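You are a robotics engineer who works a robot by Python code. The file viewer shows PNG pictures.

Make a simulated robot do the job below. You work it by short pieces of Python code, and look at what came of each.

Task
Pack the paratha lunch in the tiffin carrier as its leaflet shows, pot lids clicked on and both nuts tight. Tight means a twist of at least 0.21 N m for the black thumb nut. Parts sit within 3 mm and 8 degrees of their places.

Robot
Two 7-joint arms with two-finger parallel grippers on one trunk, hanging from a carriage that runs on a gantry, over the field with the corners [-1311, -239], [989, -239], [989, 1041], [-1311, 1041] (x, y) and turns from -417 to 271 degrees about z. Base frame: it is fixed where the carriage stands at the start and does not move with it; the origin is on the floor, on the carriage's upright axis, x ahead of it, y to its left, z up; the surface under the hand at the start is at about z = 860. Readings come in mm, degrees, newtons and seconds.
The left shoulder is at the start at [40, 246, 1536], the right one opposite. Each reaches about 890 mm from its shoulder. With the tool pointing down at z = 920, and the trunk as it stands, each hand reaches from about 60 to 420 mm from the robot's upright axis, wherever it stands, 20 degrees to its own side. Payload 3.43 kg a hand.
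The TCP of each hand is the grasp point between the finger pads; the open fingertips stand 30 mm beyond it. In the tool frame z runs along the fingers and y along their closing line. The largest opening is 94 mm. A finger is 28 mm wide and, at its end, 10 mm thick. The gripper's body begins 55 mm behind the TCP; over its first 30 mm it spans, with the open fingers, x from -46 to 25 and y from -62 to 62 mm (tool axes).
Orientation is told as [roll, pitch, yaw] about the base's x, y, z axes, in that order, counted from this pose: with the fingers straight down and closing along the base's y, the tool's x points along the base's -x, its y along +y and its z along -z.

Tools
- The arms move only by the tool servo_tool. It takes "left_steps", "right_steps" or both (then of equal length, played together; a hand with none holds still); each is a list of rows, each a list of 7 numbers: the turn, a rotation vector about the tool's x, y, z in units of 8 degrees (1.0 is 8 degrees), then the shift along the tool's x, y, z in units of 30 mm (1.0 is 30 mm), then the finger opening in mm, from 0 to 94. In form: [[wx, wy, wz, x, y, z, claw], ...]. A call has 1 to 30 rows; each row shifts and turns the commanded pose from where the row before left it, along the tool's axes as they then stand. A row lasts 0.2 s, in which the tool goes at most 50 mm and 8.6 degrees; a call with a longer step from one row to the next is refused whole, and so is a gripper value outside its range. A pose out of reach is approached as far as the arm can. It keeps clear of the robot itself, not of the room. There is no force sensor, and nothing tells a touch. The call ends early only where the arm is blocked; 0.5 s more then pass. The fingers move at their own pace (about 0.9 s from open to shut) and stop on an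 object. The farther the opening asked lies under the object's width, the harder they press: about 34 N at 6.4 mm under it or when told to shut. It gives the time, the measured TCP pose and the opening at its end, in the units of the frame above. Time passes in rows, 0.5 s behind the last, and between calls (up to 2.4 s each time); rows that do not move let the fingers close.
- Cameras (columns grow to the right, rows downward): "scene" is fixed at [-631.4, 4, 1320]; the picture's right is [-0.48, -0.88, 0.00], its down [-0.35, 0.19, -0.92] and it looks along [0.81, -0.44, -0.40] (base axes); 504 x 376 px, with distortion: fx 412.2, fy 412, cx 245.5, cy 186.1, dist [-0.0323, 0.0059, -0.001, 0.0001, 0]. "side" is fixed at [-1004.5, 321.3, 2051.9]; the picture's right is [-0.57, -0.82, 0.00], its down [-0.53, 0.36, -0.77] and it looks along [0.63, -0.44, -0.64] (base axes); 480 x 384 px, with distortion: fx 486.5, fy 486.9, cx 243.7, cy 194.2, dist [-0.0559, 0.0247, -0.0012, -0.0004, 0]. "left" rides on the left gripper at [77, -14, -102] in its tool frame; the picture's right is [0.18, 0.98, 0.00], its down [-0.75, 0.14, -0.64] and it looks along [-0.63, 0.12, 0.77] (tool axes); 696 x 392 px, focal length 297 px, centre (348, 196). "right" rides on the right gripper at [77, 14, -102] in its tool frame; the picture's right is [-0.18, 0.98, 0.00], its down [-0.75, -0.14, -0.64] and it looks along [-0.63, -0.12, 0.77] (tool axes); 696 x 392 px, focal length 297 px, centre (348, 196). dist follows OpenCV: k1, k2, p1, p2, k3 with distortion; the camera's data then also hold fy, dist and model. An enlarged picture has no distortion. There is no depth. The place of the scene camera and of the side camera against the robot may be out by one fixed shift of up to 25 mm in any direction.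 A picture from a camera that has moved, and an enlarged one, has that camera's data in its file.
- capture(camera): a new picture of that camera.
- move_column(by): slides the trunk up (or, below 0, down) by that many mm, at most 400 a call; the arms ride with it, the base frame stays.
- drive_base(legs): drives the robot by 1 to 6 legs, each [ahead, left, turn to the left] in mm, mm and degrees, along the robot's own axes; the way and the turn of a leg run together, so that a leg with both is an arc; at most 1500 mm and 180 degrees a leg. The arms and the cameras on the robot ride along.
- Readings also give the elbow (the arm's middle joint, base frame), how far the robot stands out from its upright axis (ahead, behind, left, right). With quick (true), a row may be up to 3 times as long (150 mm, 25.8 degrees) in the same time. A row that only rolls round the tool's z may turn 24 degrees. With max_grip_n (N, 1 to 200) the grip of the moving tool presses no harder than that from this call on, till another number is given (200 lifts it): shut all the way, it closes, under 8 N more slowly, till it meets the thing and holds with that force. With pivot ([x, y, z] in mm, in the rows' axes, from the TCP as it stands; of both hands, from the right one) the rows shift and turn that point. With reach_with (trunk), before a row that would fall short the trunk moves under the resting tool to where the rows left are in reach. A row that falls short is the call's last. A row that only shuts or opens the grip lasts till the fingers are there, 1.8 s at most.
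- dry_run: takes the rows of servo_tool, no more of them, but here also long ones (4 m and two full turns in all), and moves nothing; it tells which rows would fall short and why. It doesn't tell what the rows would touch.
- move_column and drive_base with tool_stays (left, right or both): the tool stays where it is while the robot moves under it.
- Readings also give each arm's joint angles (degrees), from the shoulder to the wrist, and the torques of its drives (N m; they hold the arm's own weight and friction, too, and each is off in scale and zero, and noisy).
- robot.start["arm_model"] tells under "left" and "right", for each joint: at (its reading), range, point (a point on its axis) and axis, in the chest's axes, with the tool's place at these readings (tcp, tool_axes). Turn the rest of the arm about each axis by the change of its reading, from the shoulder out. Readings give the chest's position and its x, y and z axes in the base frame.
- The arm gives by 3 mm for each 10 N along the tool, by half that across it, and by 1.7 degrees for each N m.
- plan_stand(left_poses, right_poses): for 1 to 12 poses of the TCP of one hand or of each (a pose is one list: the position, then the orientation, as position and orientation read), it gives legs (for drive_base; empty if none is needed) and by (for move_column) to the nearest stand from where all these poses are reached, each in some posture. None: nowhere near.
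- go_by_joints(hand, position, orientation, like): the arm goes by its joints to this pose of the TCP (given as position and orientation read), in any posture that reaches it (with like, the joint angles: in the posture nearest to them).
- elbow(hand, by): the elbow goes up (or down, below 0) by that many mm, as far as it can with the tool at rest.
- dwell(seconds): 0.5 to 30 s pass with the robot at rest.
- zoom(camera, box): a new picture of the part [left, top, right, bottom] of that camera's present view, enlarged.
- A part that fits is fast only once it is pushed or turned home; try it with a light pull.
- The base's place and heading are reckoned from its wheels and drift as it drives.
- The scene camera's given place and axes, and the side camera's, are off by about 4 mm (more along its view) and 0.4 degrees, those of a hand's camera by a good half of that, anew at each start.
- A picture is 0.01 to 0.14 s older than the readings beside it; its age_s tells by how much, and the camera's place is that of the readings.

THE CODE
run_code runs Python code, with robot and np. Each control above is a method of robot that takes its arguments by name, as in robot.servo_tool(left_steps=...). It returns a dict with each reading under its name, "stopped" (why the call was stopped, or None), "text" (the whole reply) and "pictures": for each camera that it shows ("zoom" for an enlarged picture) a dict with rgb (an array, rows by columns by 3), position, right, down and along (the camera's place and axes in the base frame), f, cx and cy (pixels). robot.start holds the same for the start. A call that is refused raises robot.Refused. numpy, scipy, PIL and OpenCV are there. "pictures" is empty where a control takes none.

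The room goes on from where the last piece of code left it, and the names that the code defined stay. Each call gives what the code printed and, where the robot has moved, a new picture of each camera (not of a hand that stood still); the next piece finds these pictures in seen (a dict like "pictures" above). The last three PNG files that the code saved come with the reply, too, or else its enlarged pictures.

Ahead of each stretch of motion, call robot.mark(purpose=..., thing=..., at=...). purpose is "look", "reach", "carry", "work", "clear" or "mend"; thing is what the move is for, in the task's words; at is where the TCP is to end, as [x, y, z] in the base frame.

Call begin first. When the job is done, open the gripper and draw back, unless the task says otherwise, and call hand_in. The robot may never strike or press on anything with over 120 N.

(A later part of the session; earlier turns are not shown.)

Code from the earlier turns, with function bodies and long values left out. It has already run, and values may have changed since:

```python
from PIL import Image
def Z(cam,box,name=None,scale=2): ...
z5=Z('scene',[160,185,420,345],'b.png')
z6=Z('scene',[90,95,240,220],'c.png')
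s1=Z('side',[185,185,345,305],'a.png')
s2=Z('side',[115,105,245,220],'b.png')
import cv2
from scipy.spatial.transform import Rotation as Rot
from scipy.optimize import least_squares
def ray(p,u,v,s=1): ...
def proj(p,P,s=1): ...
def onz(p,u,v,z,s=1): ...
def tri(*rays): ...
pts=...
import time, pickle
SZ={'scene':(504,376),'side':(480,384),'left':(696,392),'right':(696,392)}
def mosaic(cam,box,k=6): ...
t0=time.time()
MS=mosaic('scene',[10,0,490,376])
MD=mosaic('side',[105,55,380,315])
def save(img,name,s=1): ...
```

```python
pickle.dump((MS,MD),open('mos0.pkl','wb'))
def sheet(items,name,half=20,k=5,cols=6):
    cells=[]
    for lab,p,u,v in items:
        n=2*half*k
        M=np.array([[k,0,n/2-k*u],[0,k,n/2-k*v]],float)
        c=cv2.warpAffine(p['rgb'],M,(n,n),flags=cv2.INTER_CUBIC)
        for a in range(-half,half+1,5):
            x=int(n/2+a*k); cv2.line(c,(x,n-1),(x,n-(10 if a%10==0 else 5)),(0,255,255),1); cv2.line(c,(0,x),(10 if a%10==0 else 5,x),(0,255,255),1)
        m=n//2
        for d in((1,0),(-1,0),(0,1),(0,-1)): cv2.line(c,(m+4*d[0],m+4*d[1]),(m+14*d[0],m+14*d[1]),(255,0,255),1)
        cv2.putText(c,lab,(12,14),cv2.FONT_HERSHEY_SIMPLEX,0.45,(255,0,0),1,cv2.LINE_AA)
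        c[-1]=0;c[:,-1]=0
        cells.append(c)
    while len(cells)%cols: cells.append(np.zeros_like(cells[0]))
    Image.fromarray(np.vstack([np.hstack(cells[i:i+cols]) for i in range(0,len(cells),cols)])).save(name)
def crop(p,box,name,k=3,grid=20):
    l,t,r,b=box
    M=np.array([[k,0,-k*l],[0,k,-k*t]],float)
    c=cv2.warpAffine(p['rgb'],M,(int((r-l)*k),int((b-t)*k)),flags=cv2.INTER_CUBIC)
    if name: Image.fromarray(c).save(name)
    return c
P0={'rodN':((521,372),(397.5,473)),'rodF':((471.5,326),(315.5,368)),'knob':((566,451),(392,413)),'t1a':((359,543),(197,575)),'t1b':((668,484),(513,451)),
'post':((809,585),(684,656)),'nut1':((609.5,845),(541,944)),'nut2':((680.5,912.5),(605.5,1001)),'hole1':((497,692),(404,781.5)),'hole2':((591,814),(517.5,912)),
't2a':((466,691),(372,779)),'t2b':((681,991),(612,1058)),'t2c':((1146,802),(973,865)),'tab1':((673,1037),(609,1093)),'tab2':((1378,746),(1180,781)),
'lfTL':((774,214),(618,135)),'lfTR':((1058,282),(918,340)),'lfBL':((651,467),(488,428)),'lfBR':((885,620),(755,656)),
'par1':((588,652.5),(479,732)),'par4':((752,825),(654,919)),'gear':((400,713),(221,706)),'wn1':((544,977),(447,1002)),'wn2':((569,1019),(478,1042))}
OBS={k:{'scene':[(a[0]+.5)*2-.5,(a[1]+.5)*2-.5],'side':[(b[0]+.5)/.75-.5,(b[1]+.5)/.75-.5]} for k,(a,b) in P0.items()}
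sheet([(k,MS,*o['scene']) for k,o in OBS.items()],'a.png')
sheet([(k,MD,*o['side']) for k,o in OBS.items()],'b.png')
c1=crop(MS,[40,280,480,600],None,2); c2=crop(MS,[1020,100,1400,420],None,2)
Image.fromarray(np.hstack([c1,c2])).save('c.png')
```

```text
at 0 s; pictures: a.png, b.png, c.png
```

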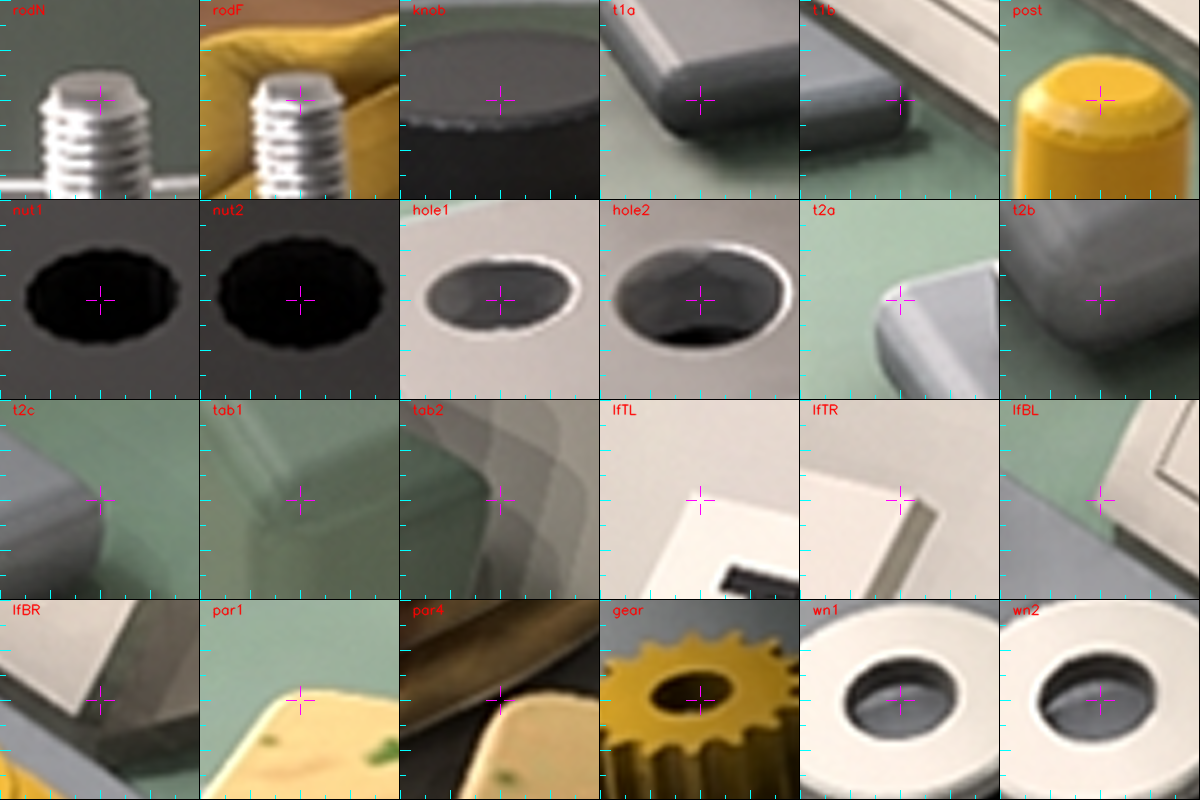

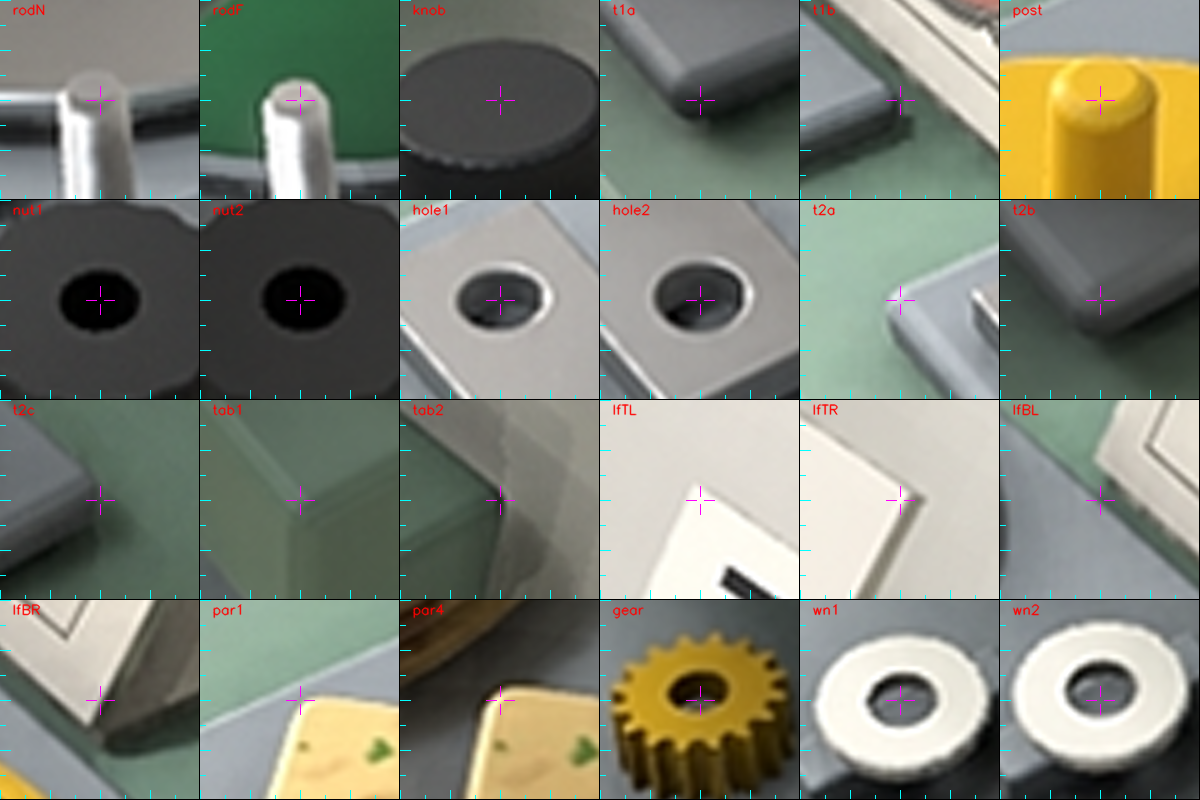

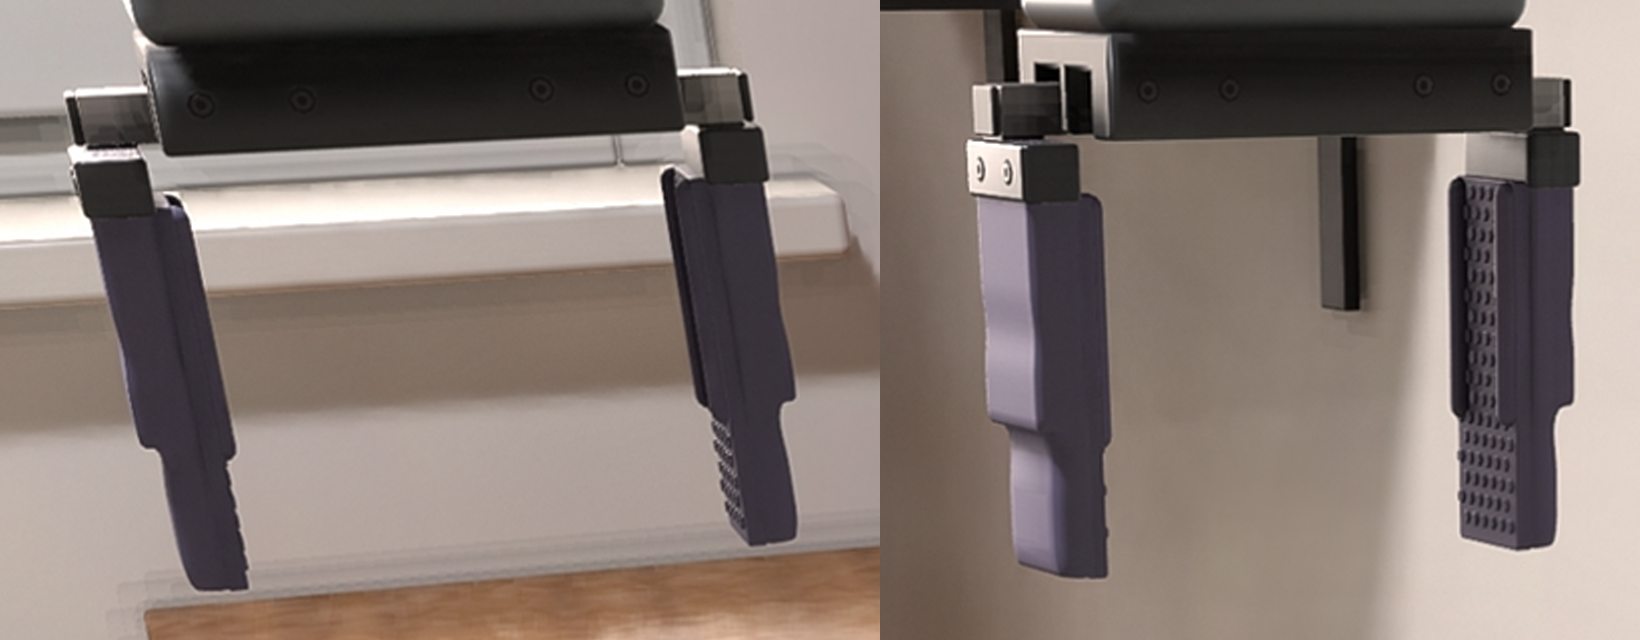

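```python
def refine(cam,d,k=5,cols=6,names=None):
    names=names or list(OBS)
    for n,(x,y) in d.items():
        i=names.index(n); cx=(i%cols)*200+100; cy=(i//cols)*200+100
        OBS[n][cam]=[OBS[n][cam][0]+(x-cx)/k,OBS[n][cam][1]+(y-cy)/k]
refine('scene',{'rodN':(96,85),'rodF':(298,84),'knob':(513,76),'t1a':(672,72),'t1b':(900,85),'post':(1105,81),'nut1':(102,297),'nut2':(301,293),'hole1':(501,296),'hole2':(700,299),'t2a':(900,297),'t2b':(1085,268),'t2c':(82,492),'tab1':(292,485),'tab2':(475,478),'lfTL':(692,488),'lfTR':(918,497),'lfBL':(1101,501),'lfBR':(77,716),'gear':(692,693),'wn1':(900,697),'wn2':(1098,697)})
refine('side',{'rodN':(96,87),'rodF':(297,95),'knob':(502,101),'t1a':(684,80),'t1b':(885,88),'post':(1104,80),'nut1':(99,301),'nut2':(304,298),'hole1':(500,301),'hole2':(699,298),'t2a':(903,303),'t2b':(1090,291),'t2c':(82,483),'tab1':(303,492),'tab2':(494,499),'lfTL':(696,483),'lfTR':(916,496),'lfBL':(1093,463),'lfBR':(90,726),'gear':(698,692),'wn1':(902,700),'wn2':(1101,690)})
for k in('par1','par4'): OBS.pop(k)
MR0=mosaic('right',[40,0,660,392],3); ML0=mosaic('left',[0,0,660,392],3)
crop(MD,[470,60,740,340],'a.png',4)
save(MR0['rgb'],'b.png'); save(ML0['rgb'],'c.png')
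print(MR0['rgb'].shape)
```

```text
(1175, 1859, 3)
at 0 s; pictures: a.png, b.png, c.png
```

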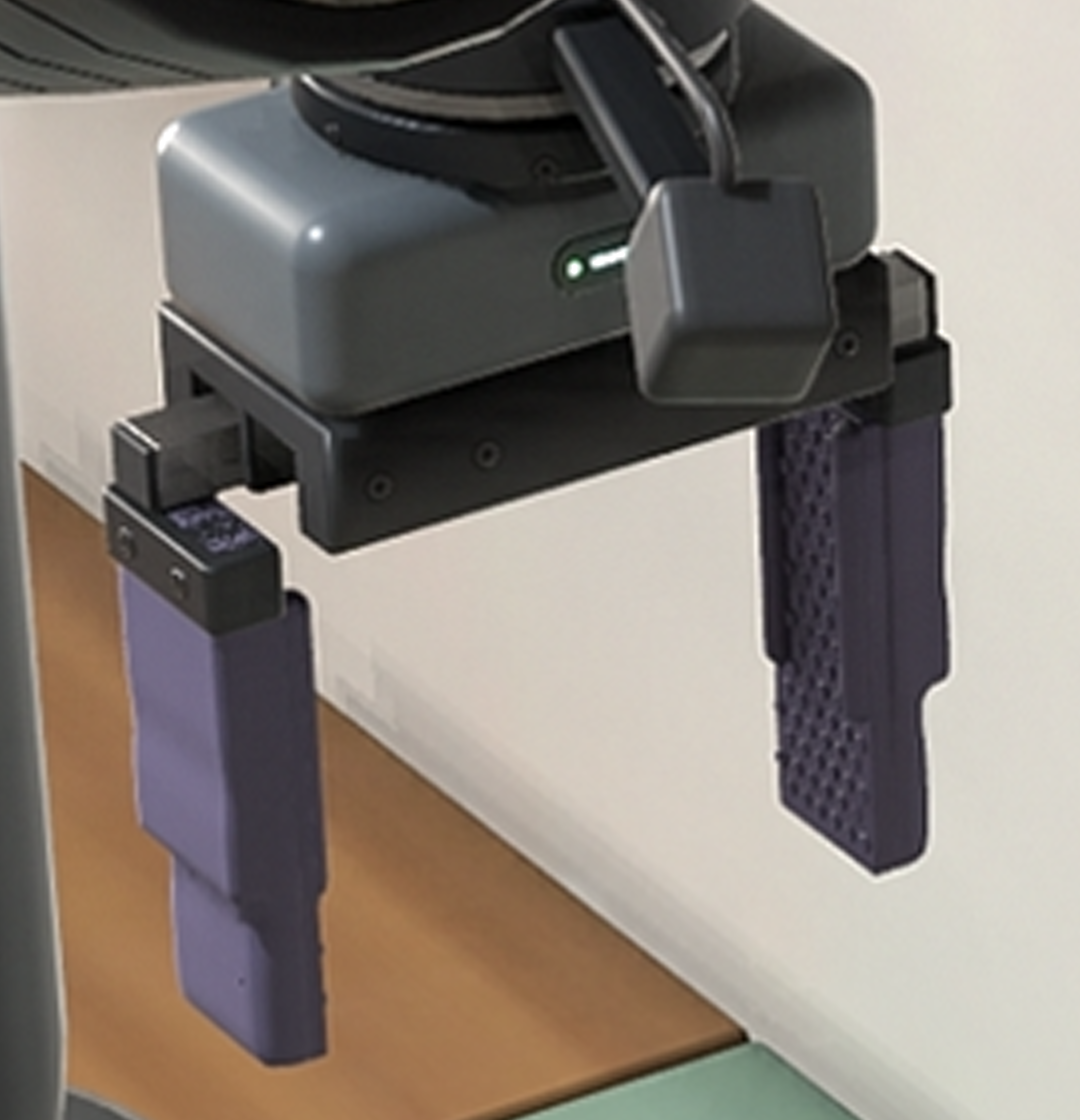

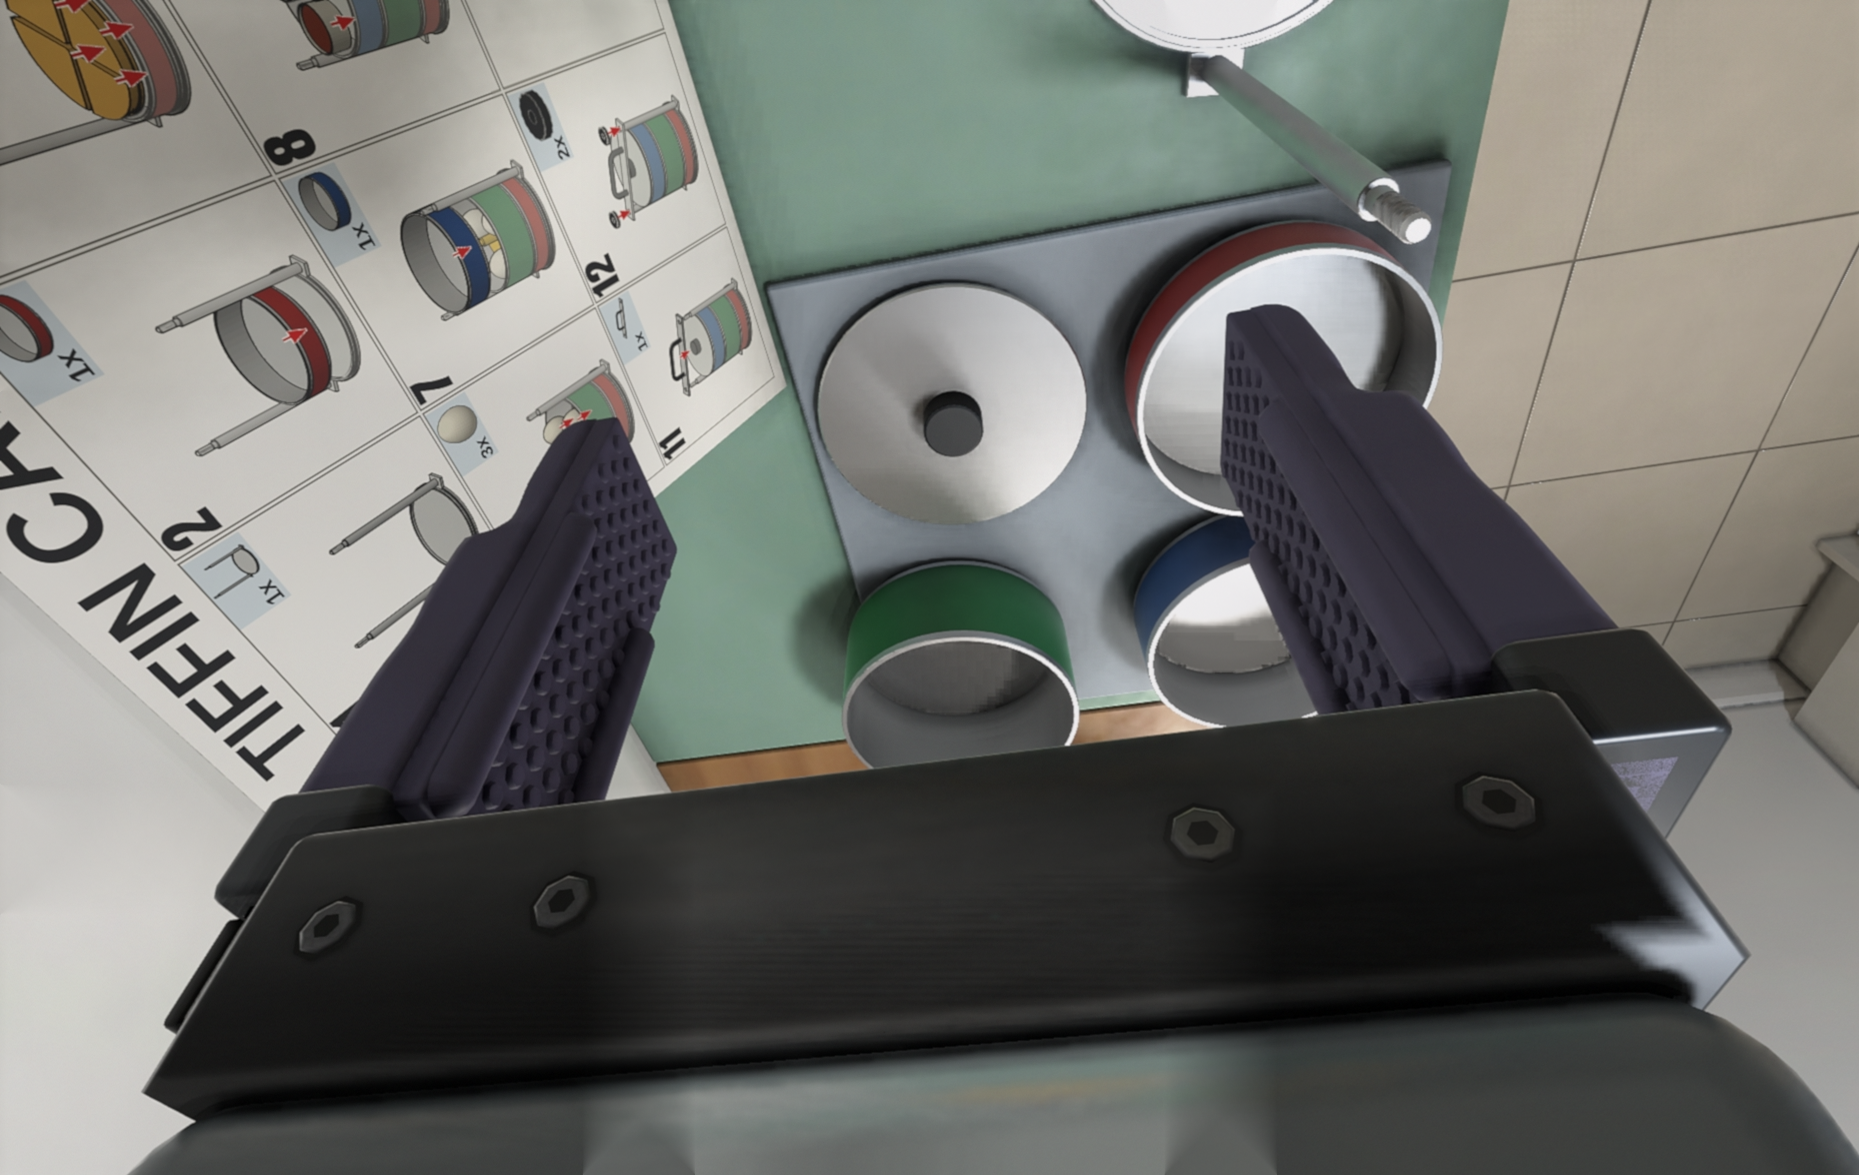

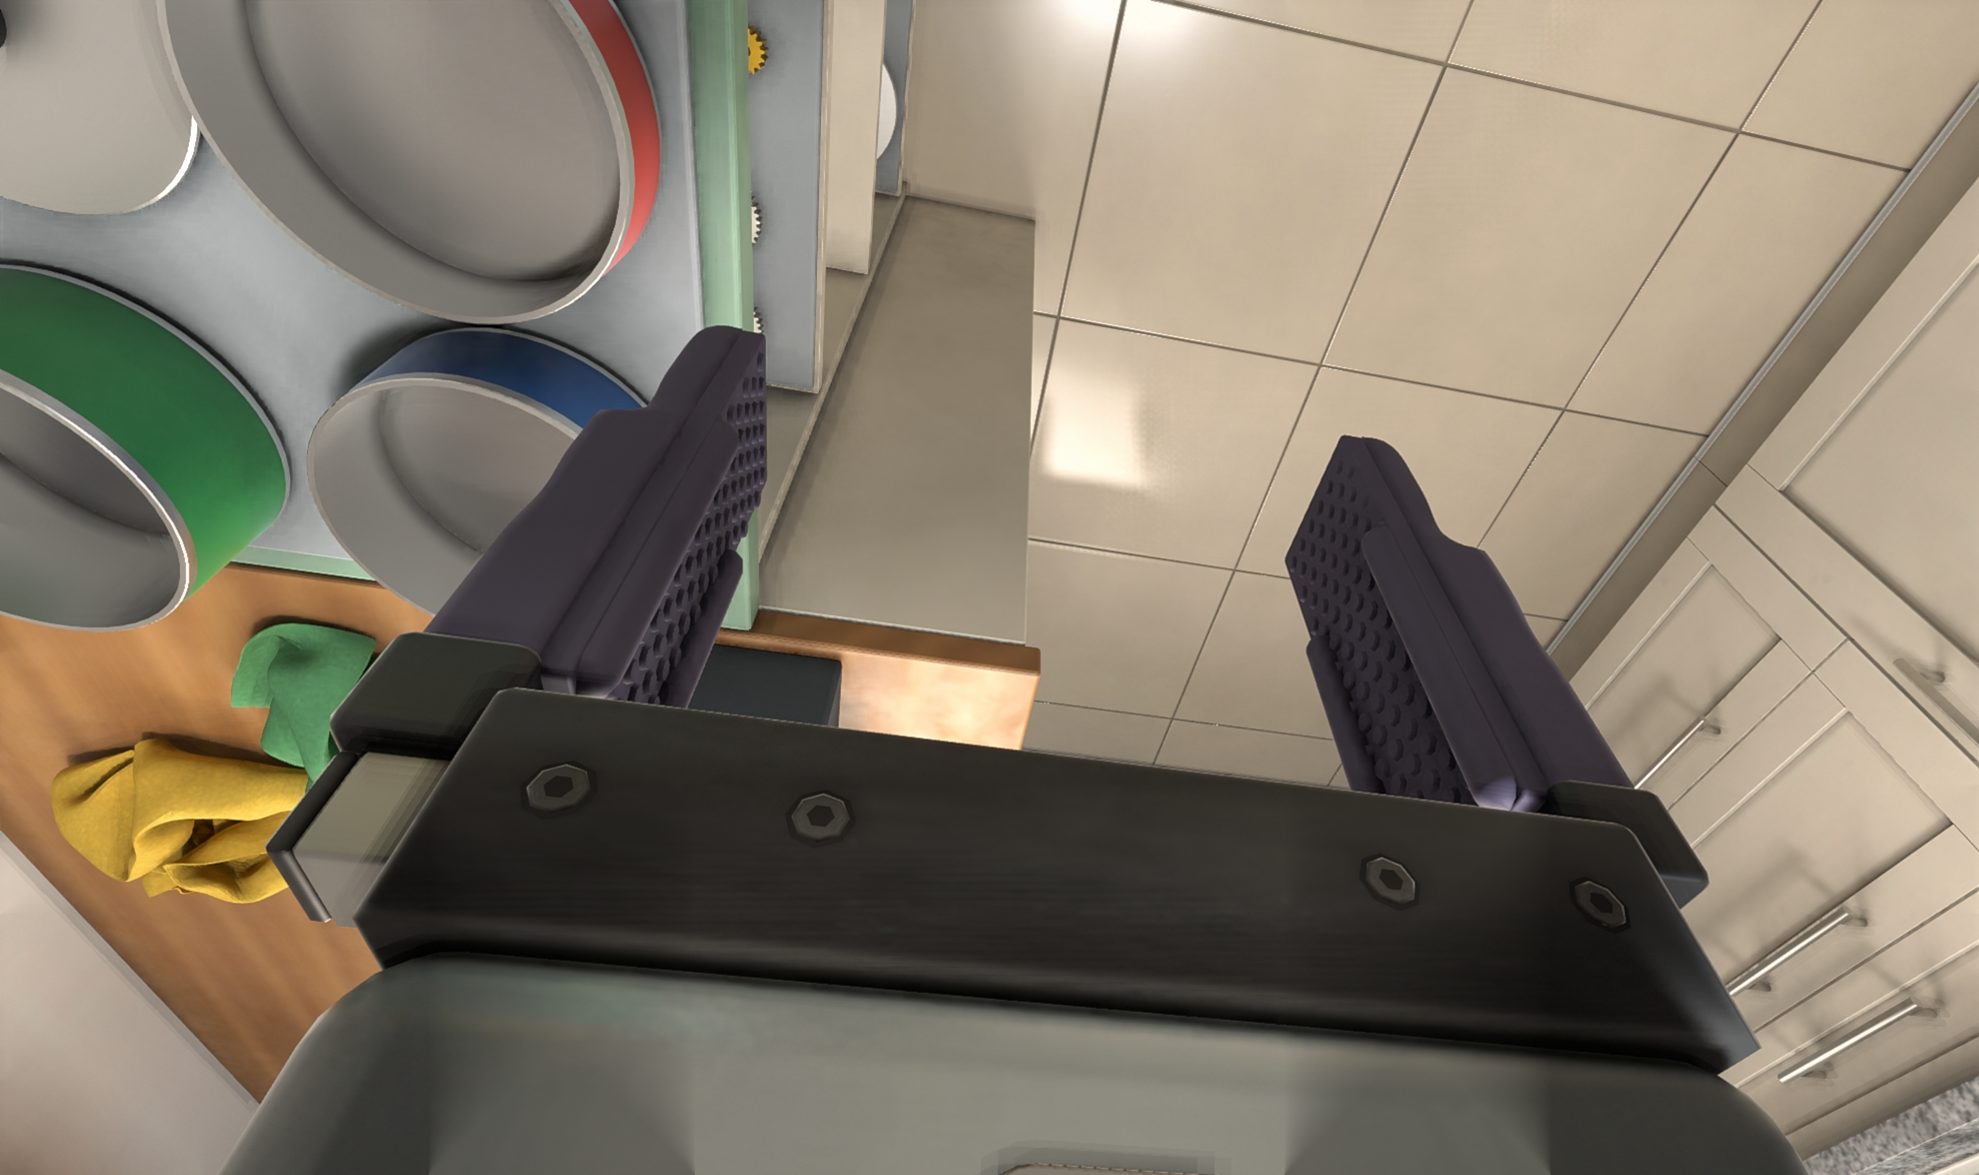

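```python
RT0=np.diag([-1.,1,-1])
def Rori(o): return Rot.from_euler('xyz',o,degrees=True).as_matrix()@RT0
def oriR(R): return Rot.from_matrix(R@RT0.T).as_euler('xyz',degrees=True)
def rv(v): return cv2.Rodrigues(np.radians(np.asarray(v,float)))[0]
def Rc(p): 
    R=np.stack([p['right'],p['down'],p['along']],1).astype(float); U,_,Vt=np.linalg.svd(R); return U@Vt
class BA:
    def __init__(s): s.p={}; s.pri={}; s.res=[]; s.fixed=set()
    def add(s,n,v,sig=None,mean=None):
        s.p[n]=np.atleast_1d(np.array(v,float))
        if sig is not None: s.pri[n]=(np.array(s.p[n] if mean is None else mean,float).copy(),np.array(sig,float))
    def solve(s,free=None,loss='soft_l1',nfev=40,terms=None):
        names=[n for n in (free or s.p) if n not in s.fixed]; sz=[len(s.p[n]) for n in names]; ix=np.cumsum([0]+sz)
        terms=terms or s.res
        def f(x):
            for n,a,b in zip(names,ix,ix[1:]): s.p[n]=x[a:b]
            s.cache={}
            r=[np.ravel(g(s.p)) for _,g in terms]
            r=[np.sign(q)*np.sqrt(2*4*(np.sqrt(1+q*q/4)-1)) for q in r]
            r+=[(s.p[n]-s.pri[n][0])/s.pri[n][1] for n in names if n in s.pri]
            return np.concatenate(r)
        x0=np.concatenate([s.p[n] for n in names])
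        def jac(x):
            f0=f(x); J=np.empty((len(f0),len(x)))
            for i in range(len(x)):
                y=x.copy(); y[i]+=1e-4; J[:,i]=(f(y)-f0)/1e-4
            return J
        o=least_squares(f,x0,jac=jac,max_nfev=nfev,x_scale='jac',ftol=1e-6); f(o.x.copy())
        try:
            sd=np.sqrt(np.diag(np.linalg.inv(o.jac.T@o.jac))); s.sd={n:sd[a:b] for n,a,b in zip(names,ix,ix[1:])}
        except Exception: s.sd={}
        return o.cost
    def report(s,thr=0):
        s.cache={}
        for n,g in s.res:
            r=np.ravel(g(s.p)); e=np.sqrt(np.mean(r*r))
            if e>=thr: print(n,len(r),round(e,2),end=' | ')
        print()
B=BA(); B.cache={}
B.add('shift',[0,0,0],15)
for c in('scene','side'): B.add(c,np.zeros(6),[.4,.4,.4,4,4,6])
for c in('left','right'): B.add(c,np.zeros(6),[.25,.25,.25,2,2,3])
POSE={}
def addpose(n,r,h,ep=None):
    POSE[n]=(np.array(r[h+'_position'],float),Rori(r[h+'_orientation']),ep); B.add('e_'+n,np.zeros(6),[.08,.08,.08,.4,.4,.4])
def epoch(P,ep):
    if ep is None: return np.eye(3),np.zeros(3)
    e=P[ep]; R=rv([0,0,e[2]]); c=np.array([250,-300,0.]); return R,c-R@c+np.array([e[0],e[1],0])
def toolpose(P,n):
    t,R,ep=POSE[n]; e=P['e_'+n]; Re,te=epoch(P,ep)
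    return Re@(t+e[3:])+te,Re@rv(e[:3])@R
def cv(P,v):
    key=id(v)
    if key in B.cache and B.cache[key][0] is v: return B.cache[key][1]
    if '_R' not in v: v['_R']=Rc(v)
    R=v['_R']; c=P[v['cam']]; pos=np.array(v['position'],float)+R@c[3:]; R=R@rv(c[:3])
    if v['cam'] in('scene','side'): pos=pos+P['shift']
    else:
        t,Rt,ep=POSE[v['pose']]; t2,Rt2=toolpose(P,v['pose']); D=Rt2@Rt.T
        pos=t2+D@(pos-t); R=D@R
    o={k:v[k] for k in('f','cx','cy','rgb','cam','fy','dist') if k in v}; o.update(position=pos,right=R[:,0],down=R[:,1],along=R[:,2])
    B.cache[key]=(v,o); return o
def CV(v): B.cache={}; return cv(B.p,v)
def obs_pt(lab,v,fn,uv,sig):
    uv=np.array(uv,float); B.res.append((lab,lambda P:(proj(cv(P,v),fn(P))-uv)/sig))
addpose('R0',robot.start,'right'); addpose('L0',robot.start,'left'); MR0['pose']='R0'; ML0['pose']='L0'
V={'scene':MS,'side':MD,'right':MR0,'left':ML0}
OBS['rodF']['right']=[1415,227];OBS['knob']['right']=[953,428];OBS['t1a']['right']=[1447,165];OBS['t1b']['right']=[771,288];OBS['lfBL']['right']=[786,387]
for k,o in OBS.items():
    B.add(k,tri(*[ray(V[c],*uv) for c,uv in o.items()])[0])
    sg=2 if k[:2] in('t1','t2','ta') else 0.7
    for c,uv in o.items(): obs_pt(k+c,V[c],lambda P,k=k:P[k],uv,sg*(1.5 if c=='right' else 1))
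B.add('screw',[20,25,46,-65],20); B.add('tip',[13.5,47,30],[1,.5,.5])
def tp(n,f): 
    def g(P):
        t,R=toolpose(P,n); return t+R@np.array(f(P))
    return g
def scr(i): return lambda P:[P['screw'][0],[-P['screw'][2],-P['screw'][1],P['screw'][1],P['screw'][2]][i],P['screw'][3]]
def tipc(sx,sy): return lambda P:[sx*P['tip'][0],sy*P['tip'][1],P['tip'][2]]
for i,uv in enumerate([(327,927),(561,901),(1202,833),(1498,802)]): obs_pt('sR',MR0,tp('R0',scr(i)),uv,2)
for i,uv in enumerate([(559,787),(820,816),(1390,880),(1601,904)]): obs_pt('sL',ML0,tp('L0',scr(i)),uv,2)
for i,uv in enumerate([(637,85),(541,89),(302,100),(201,104)]): obs_pt('sLs',MS,tp('L0',scr(i)),(40+uv[0]/2,280+uv[1]/2),.7)
for i,uv in enumerate([(1501,83),(1423,85),(1230,89),(1148,91)]): obs_pt('sRs',MS,tp('R0',scr(i)),(1020+(uv[0]-880)/2,100+uv[1]/2),.7)
for i,uv in [(0,(847,344)),(2,(487,454)),(3,(378,486))]: obs_pt('sRd',MD,tp('R0',scr(i)),(470+uv[0]/4,60+uv[1]/4),.7)
for s_,uv in [((1,-1),(615,418)),((-1,-1),(677,550)),((1,1),(1227,312)),((-1,1),(1221,470))]: obs_pt('tR',MR0,tp('R0',tipc(*s_)),uv,3)
for s_,uv in [((1,-1),(765,334)),((-1,-1),(767,487)),((1,1),(1341,435)),((-1,1),(1285,561))]: obs_pt('tL',ML0,tp('L0',tipc(*s_)),uv,3)
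for s_,uv in [((1,1),(248,588)),((1,-1),(752,546))]: obs_pt('tLs',MS,tp('L0',tipc(*s_)),(40+uv[0]/2,280+uv[1]/2),1.5)
for s_,uv in [((1,1),(1107,577)),((1,-1),(1520,549)),((-1,-1),(1461,538))]: obs_pt('tRs',MS,tp('R0',tipc(*s_)),(1020+(uv[0]-880)/2,100+uv[1]/2),1.5)
for s_,uv in [((1,1),(327,1054)),((1,-1),(876,876)),((-1,-1),(781,803))]: obs_pt('tRd',MD,tp('R0',tipc(*s_)),(470+uv[0]/4,60+uv[1]/4),1.5)
B.add('ztray',870)
for k in('t1a','t1b','t2a','t2b','t2c'): B.res.append(('z'+k,lambda P,k=k:(P[k][2]-P['ztray'])/.5))
for a,b in(('rodN','rodF'),('nut1','nut2'),('hole1','hole2'),('lfTL','lfTR'),('lfBL','lfBR'),('tab1','tab2'),('wn1','wn2')): B.res.append(('z'+a,lambda P,a=a,b=b:(P[a][2]-P[b][2])/.2))
print(B.solve()); B.report(1.2)
np.set_printoptions(precision=2,suppress=True,linewidth=160)
for k in B.p: print(k,B.p[k],B.sd[k])
```

```text
23.338817708306642

shift [-15.75  -9.94 -10.74] [4.18 4.56 3.73]
scene [ 0.02  0.05 -0.11  2.35  1.87 -2.21] [0.07 0.14 0.08 2.94 3.04 4.1 ]
side [-0.05 -0.12 -0.51 -1.28 -0.97  0.71] [0.1  0.13 0.11 3.01 3.08 4.14]
left [ 0.25 -0.07 -0.11 -3.01 -2.18 -1.41] [0.18 0.15 0.12 0.26 0.5  0.58]
right [-0.2   0.42 -0.08 -1.8  -0.42  3.38] [0.14 0.1  0.1  0.2  0.46 0.57]
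e_R0 [ 0.   -0.02 -0.01  0.01  0.06 -0.15] [0.07 0.08 0.08 0.4  0.39 0.36]
e_L0 [ 0.    0.   -0.    0.   -0.06  0.16] [0.07 0.08 0.08 0.4  0.39 0.36]
rodN [ 184.18 -308.12 1069.99] [1.03 0.69 0.72]
rodF [ 346.78 -324.6  1069.94] [0.75 0.42 0.7 ]
knob [ 485.01 -463.62  892.93] [1.48 0.89 1.08]
t1a [ 405.39 -217.33  866.22] [1.68 0.85 1.21]
t1b [ 404.91 -543.19  866.43] [1.8  1.33 1.27]
post [  21.61 -466.63  926.15] [1.59 1.36 1.28]
nut1 [-137.65 -228.59  881.06] [2.02 1.68 1.78]
nut2 [-206.55 -237.98  881.06] [1.89 1.85 1.79]
hole1 [  68.15 -234.55  873.06] [1.7  1.09 1.33]
hole2 [ -95.76 -235.12  873.06] [1.54 1.44 1.34]
t2a [  90.69 -218.61  866.37] [1.91 1.19 1.3 ]
t2b [-240.25 -219.51  866.28] [1.5  1.84 1.32]
t2c [-238.11 -546.66  866.38] [1.63 2.2  1.31]
tab1 [-258.78 -205.83  857.86] [2.46 2.12 2.78]
tab2 [-257.67 -748.24  857.87] [2.61 3.99 2.78]
lfTL [ 459.63 -699.24 1125.53] [1.75 1.4  0.88]
lfTR [  39.78 -701.36 1125.52] [1.44 1.34 0.88]
lfBL [ 458.79 -550.22  865.33] [1.47 1.04 1.13]
lfBR [  39.2  -551.73  865.34] [1.22 1.2  1.14]
gear [ 503.15 -259.86  614.74] [3.52 1.2  2.46]
wn1 [  53.55 -250.95  615.5 ] [2.68 1.41 2.82]
wn2 [   3.55 -251.16  615.5 ] [2.53 1.48 2.82]
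screw [ 24.44  21.67  39.46 -64.46] [0.37 0.09 0.13 0.56]
tip [13.93 47.99 29.84] [0.2  0.18 0.48]
ztray [866.34] [1.23]
at 0 s; pictures: none, as the robot has not moved
```

```python
def warp_plane(p,O,U,Vv,w,h):
    # pixel (i,j) -> O+i*U+j*V
    c=np.array([[0,0],[w,0],[w,h],[0,h]],float)
    uv=proj(p,[O+a*U+b*Vv for a,b in c])
    H=cv2.getPerspectiveTransform(c.astype(np.float32),uv.astype(np.float32))
    return cv2.warpPerspective(p['rgb'],H,(w,h),flags=cv2.INTER_CUBIC|cv2.WARP_INVERSE_MAP)
def ortho(p,x0,x1,y0,y1,z,k=4):
    # picture: right=+x, up=+y
    return warp_plane(p,np.array([x0,y1,z],float),np.array([1/k,0,0]),np.array([0,-1/k,0]),int((x1-x0)*k),int((y1-y0)*k))
S=CV(MS); D=CV(MD); Rr=CV(MR0); Ll=CV(ML0)
TL,TR,BL=B.p['lfTL'],B.p['lfTR'],B.p['lfBL']
U=(TR-TL); print(np.linalg.norm(U),np.linalg.norm(BL-TL)); U/=np.linalg.norm(U); Vv=(BL-TL)/np.linalg.norm(BL-TL)
save(warp_plane(S,TL,U/4,Vv/4,1680,1200),'a.png')
k=10
def panel(p,c,r,k=8): return warp_plane(p,TL+U*(10+80*c)+Vv*(36+85*r),U/k,Vv/k,80*k,86*k)
save(np.hstack([panel(S,2,0),panel(S,3,0),panel(S,4,0)]),'b.png')
save(np.hstack([panel(S,0,1),panel(S,2,1),panel(S,3,1)]),'c.png')
```

```text
419.8514639808448 299.85185551806046
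at 0 s; pictures: a.png, b.png, c.png
```

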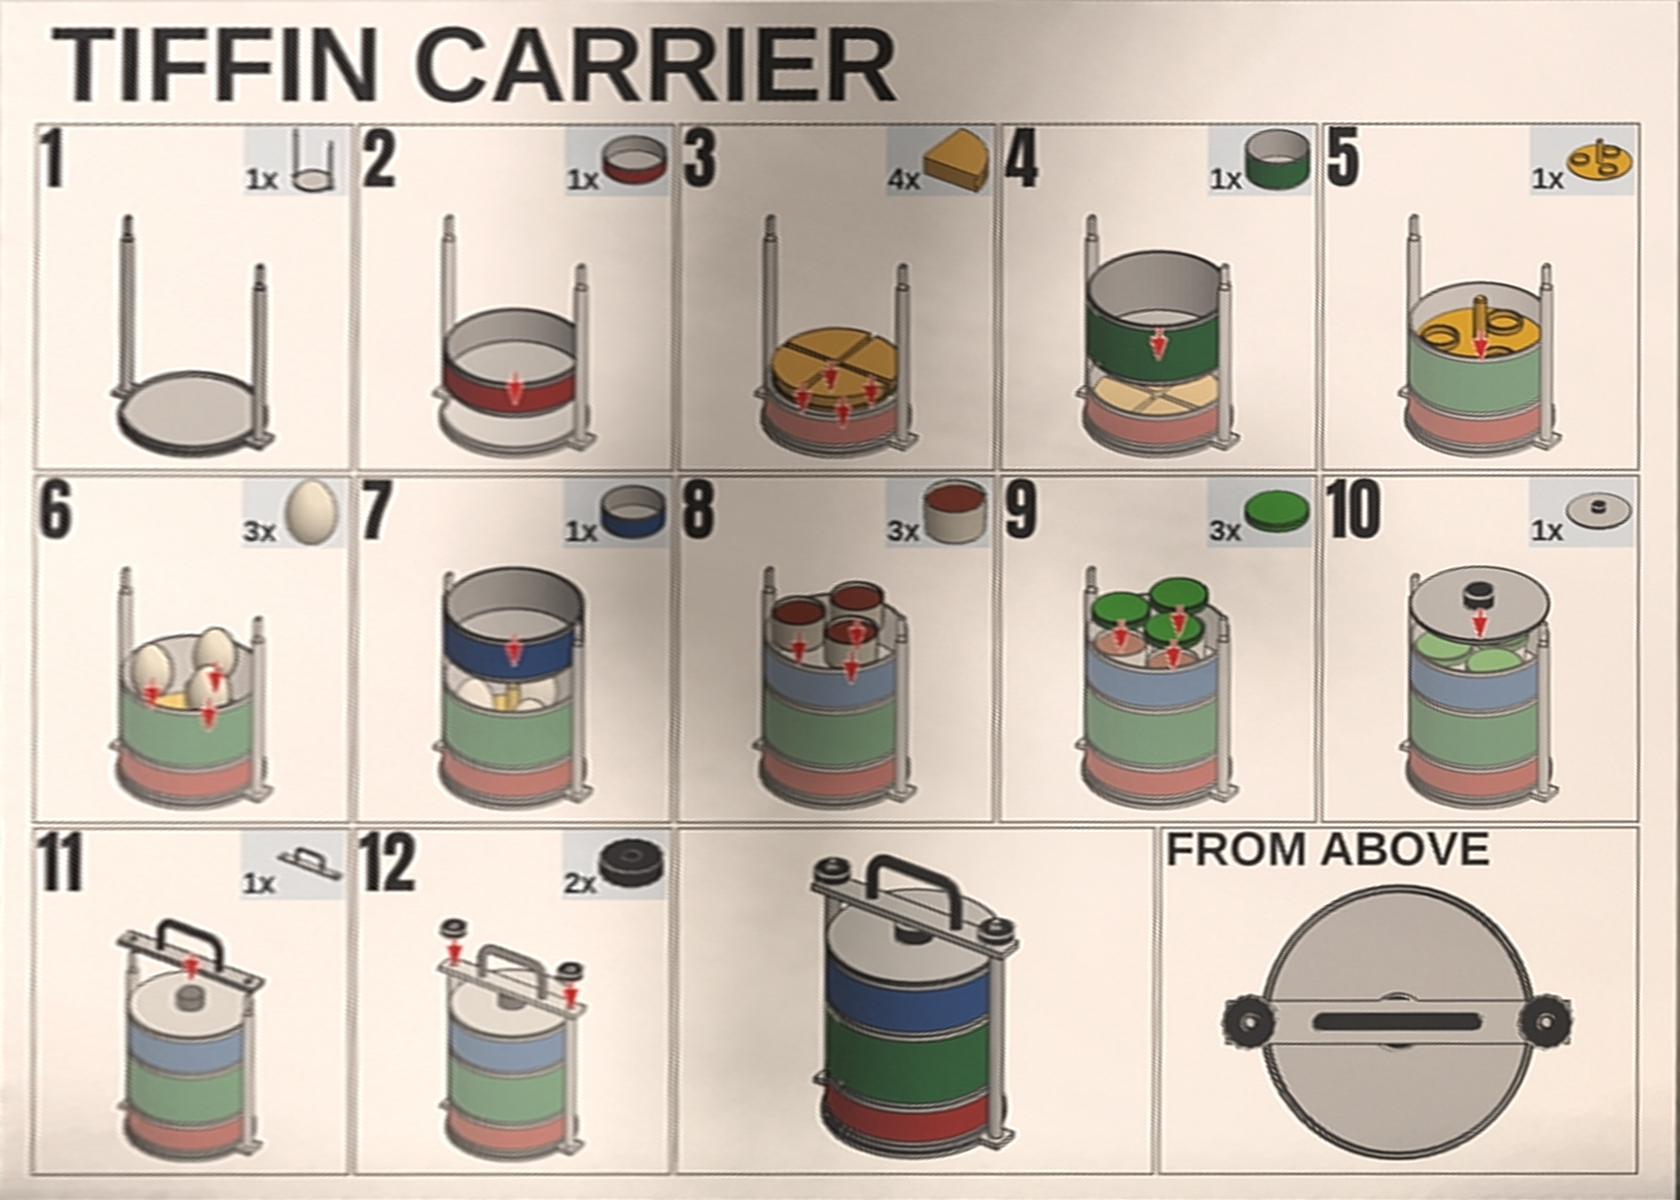

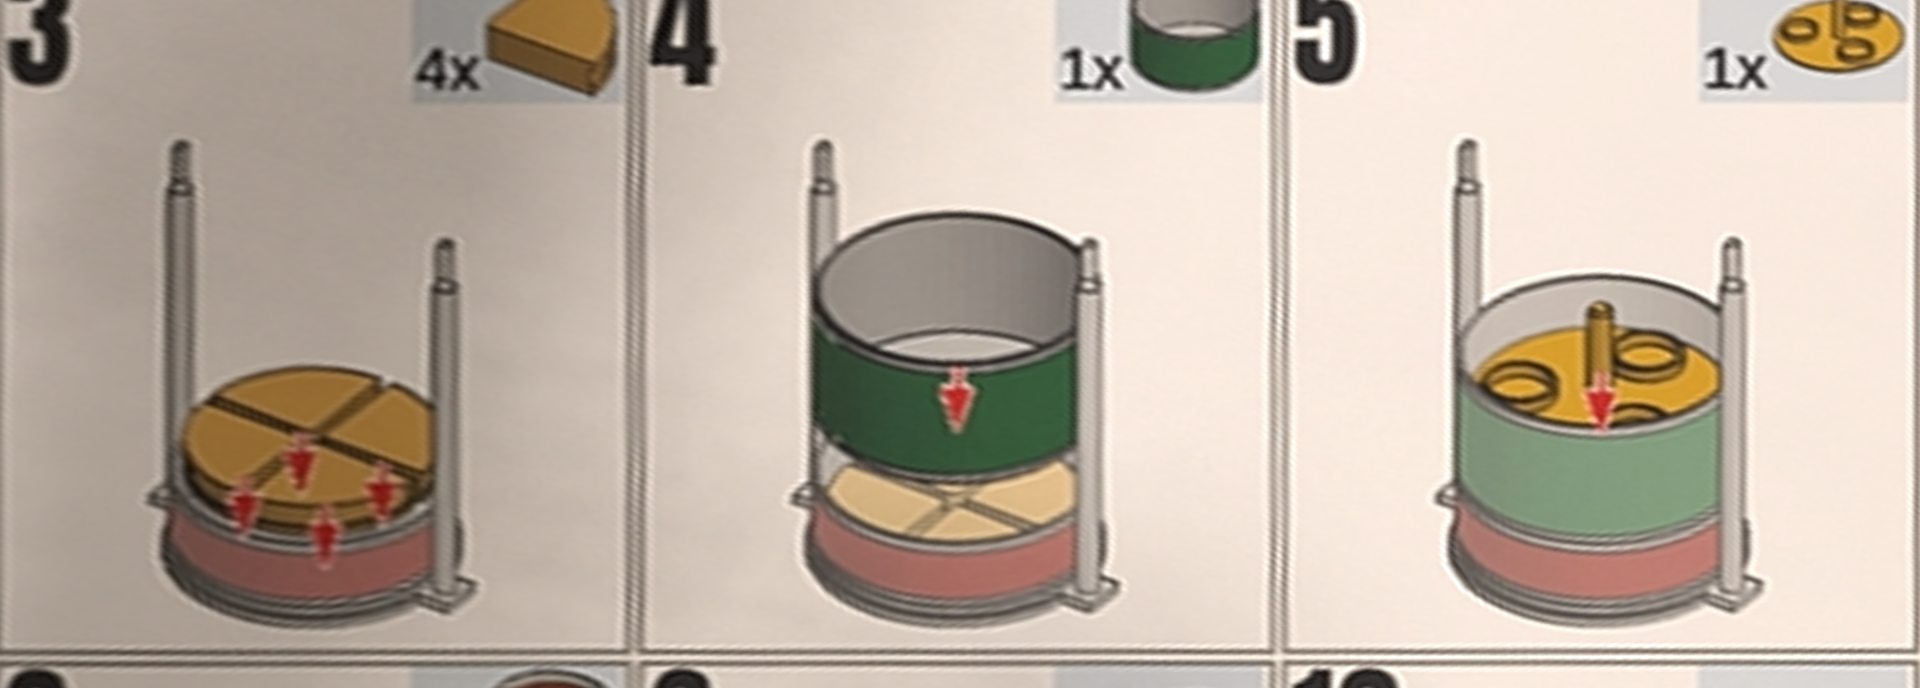

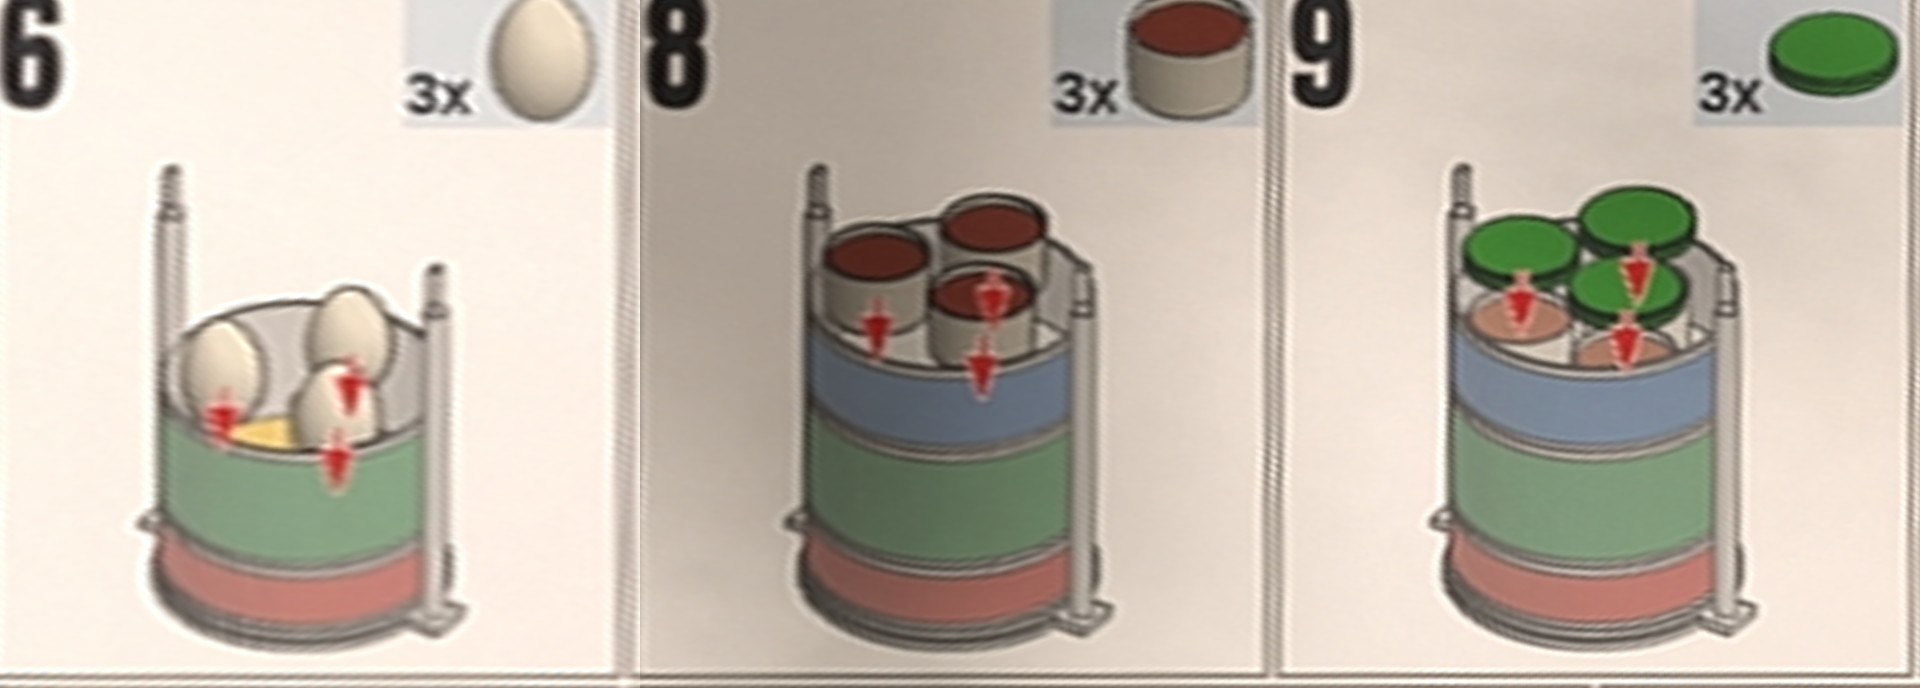

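```python
def gridded(img,x0,x1,y0,y1,k,step=10):
    img=img.copy()
    for x in range(int(np.ceil(x0/step))*step,int(x1)+1,step):
        u=int(round((x-x0)*k)); cv2.line(img,(u,0),(u,8),(255,0,255),1)
        if x%(2*step)==0: cv2.putText(img,str(x),(u-12,20),cv2.FONT_HERSHEY_SIMPLEX,0.35,(255,0,255),1,cv2.LINE_AA)
    for y in range(int(np.ceil(y0/step))*step,int(y1)+1,step):
        v=int(round((y1-y)*k)); cv2.line(img,(0,v),(8,v),(255,0,255),1)
        if y%(2*step)==0: cv2.putText(img,str(y),(10,v+4),cv2.FONT_HERSHEY_SIMPLEX,0.35,(255,0,255),1,cv2.LINE_AA)
    return img
def O(p,x0,x1,y0,y1,z,k=4): return gridded(ortho(p,x0,x1,y0,y1,z,k),x0,x1,y0,y1,k)
save(np.vstack([O(S,-250,110,-370,-210,882,4),O(D,-250,110,-370,-210,882,4)]),'a.png')
crop(MS,[1080,1280,1760,1880],'b.png',2)
crop(MS,[580,630,1300,1270],'c.png',2)
```

```text
at 0 s; pictures: a.png, b.png, c.png
```

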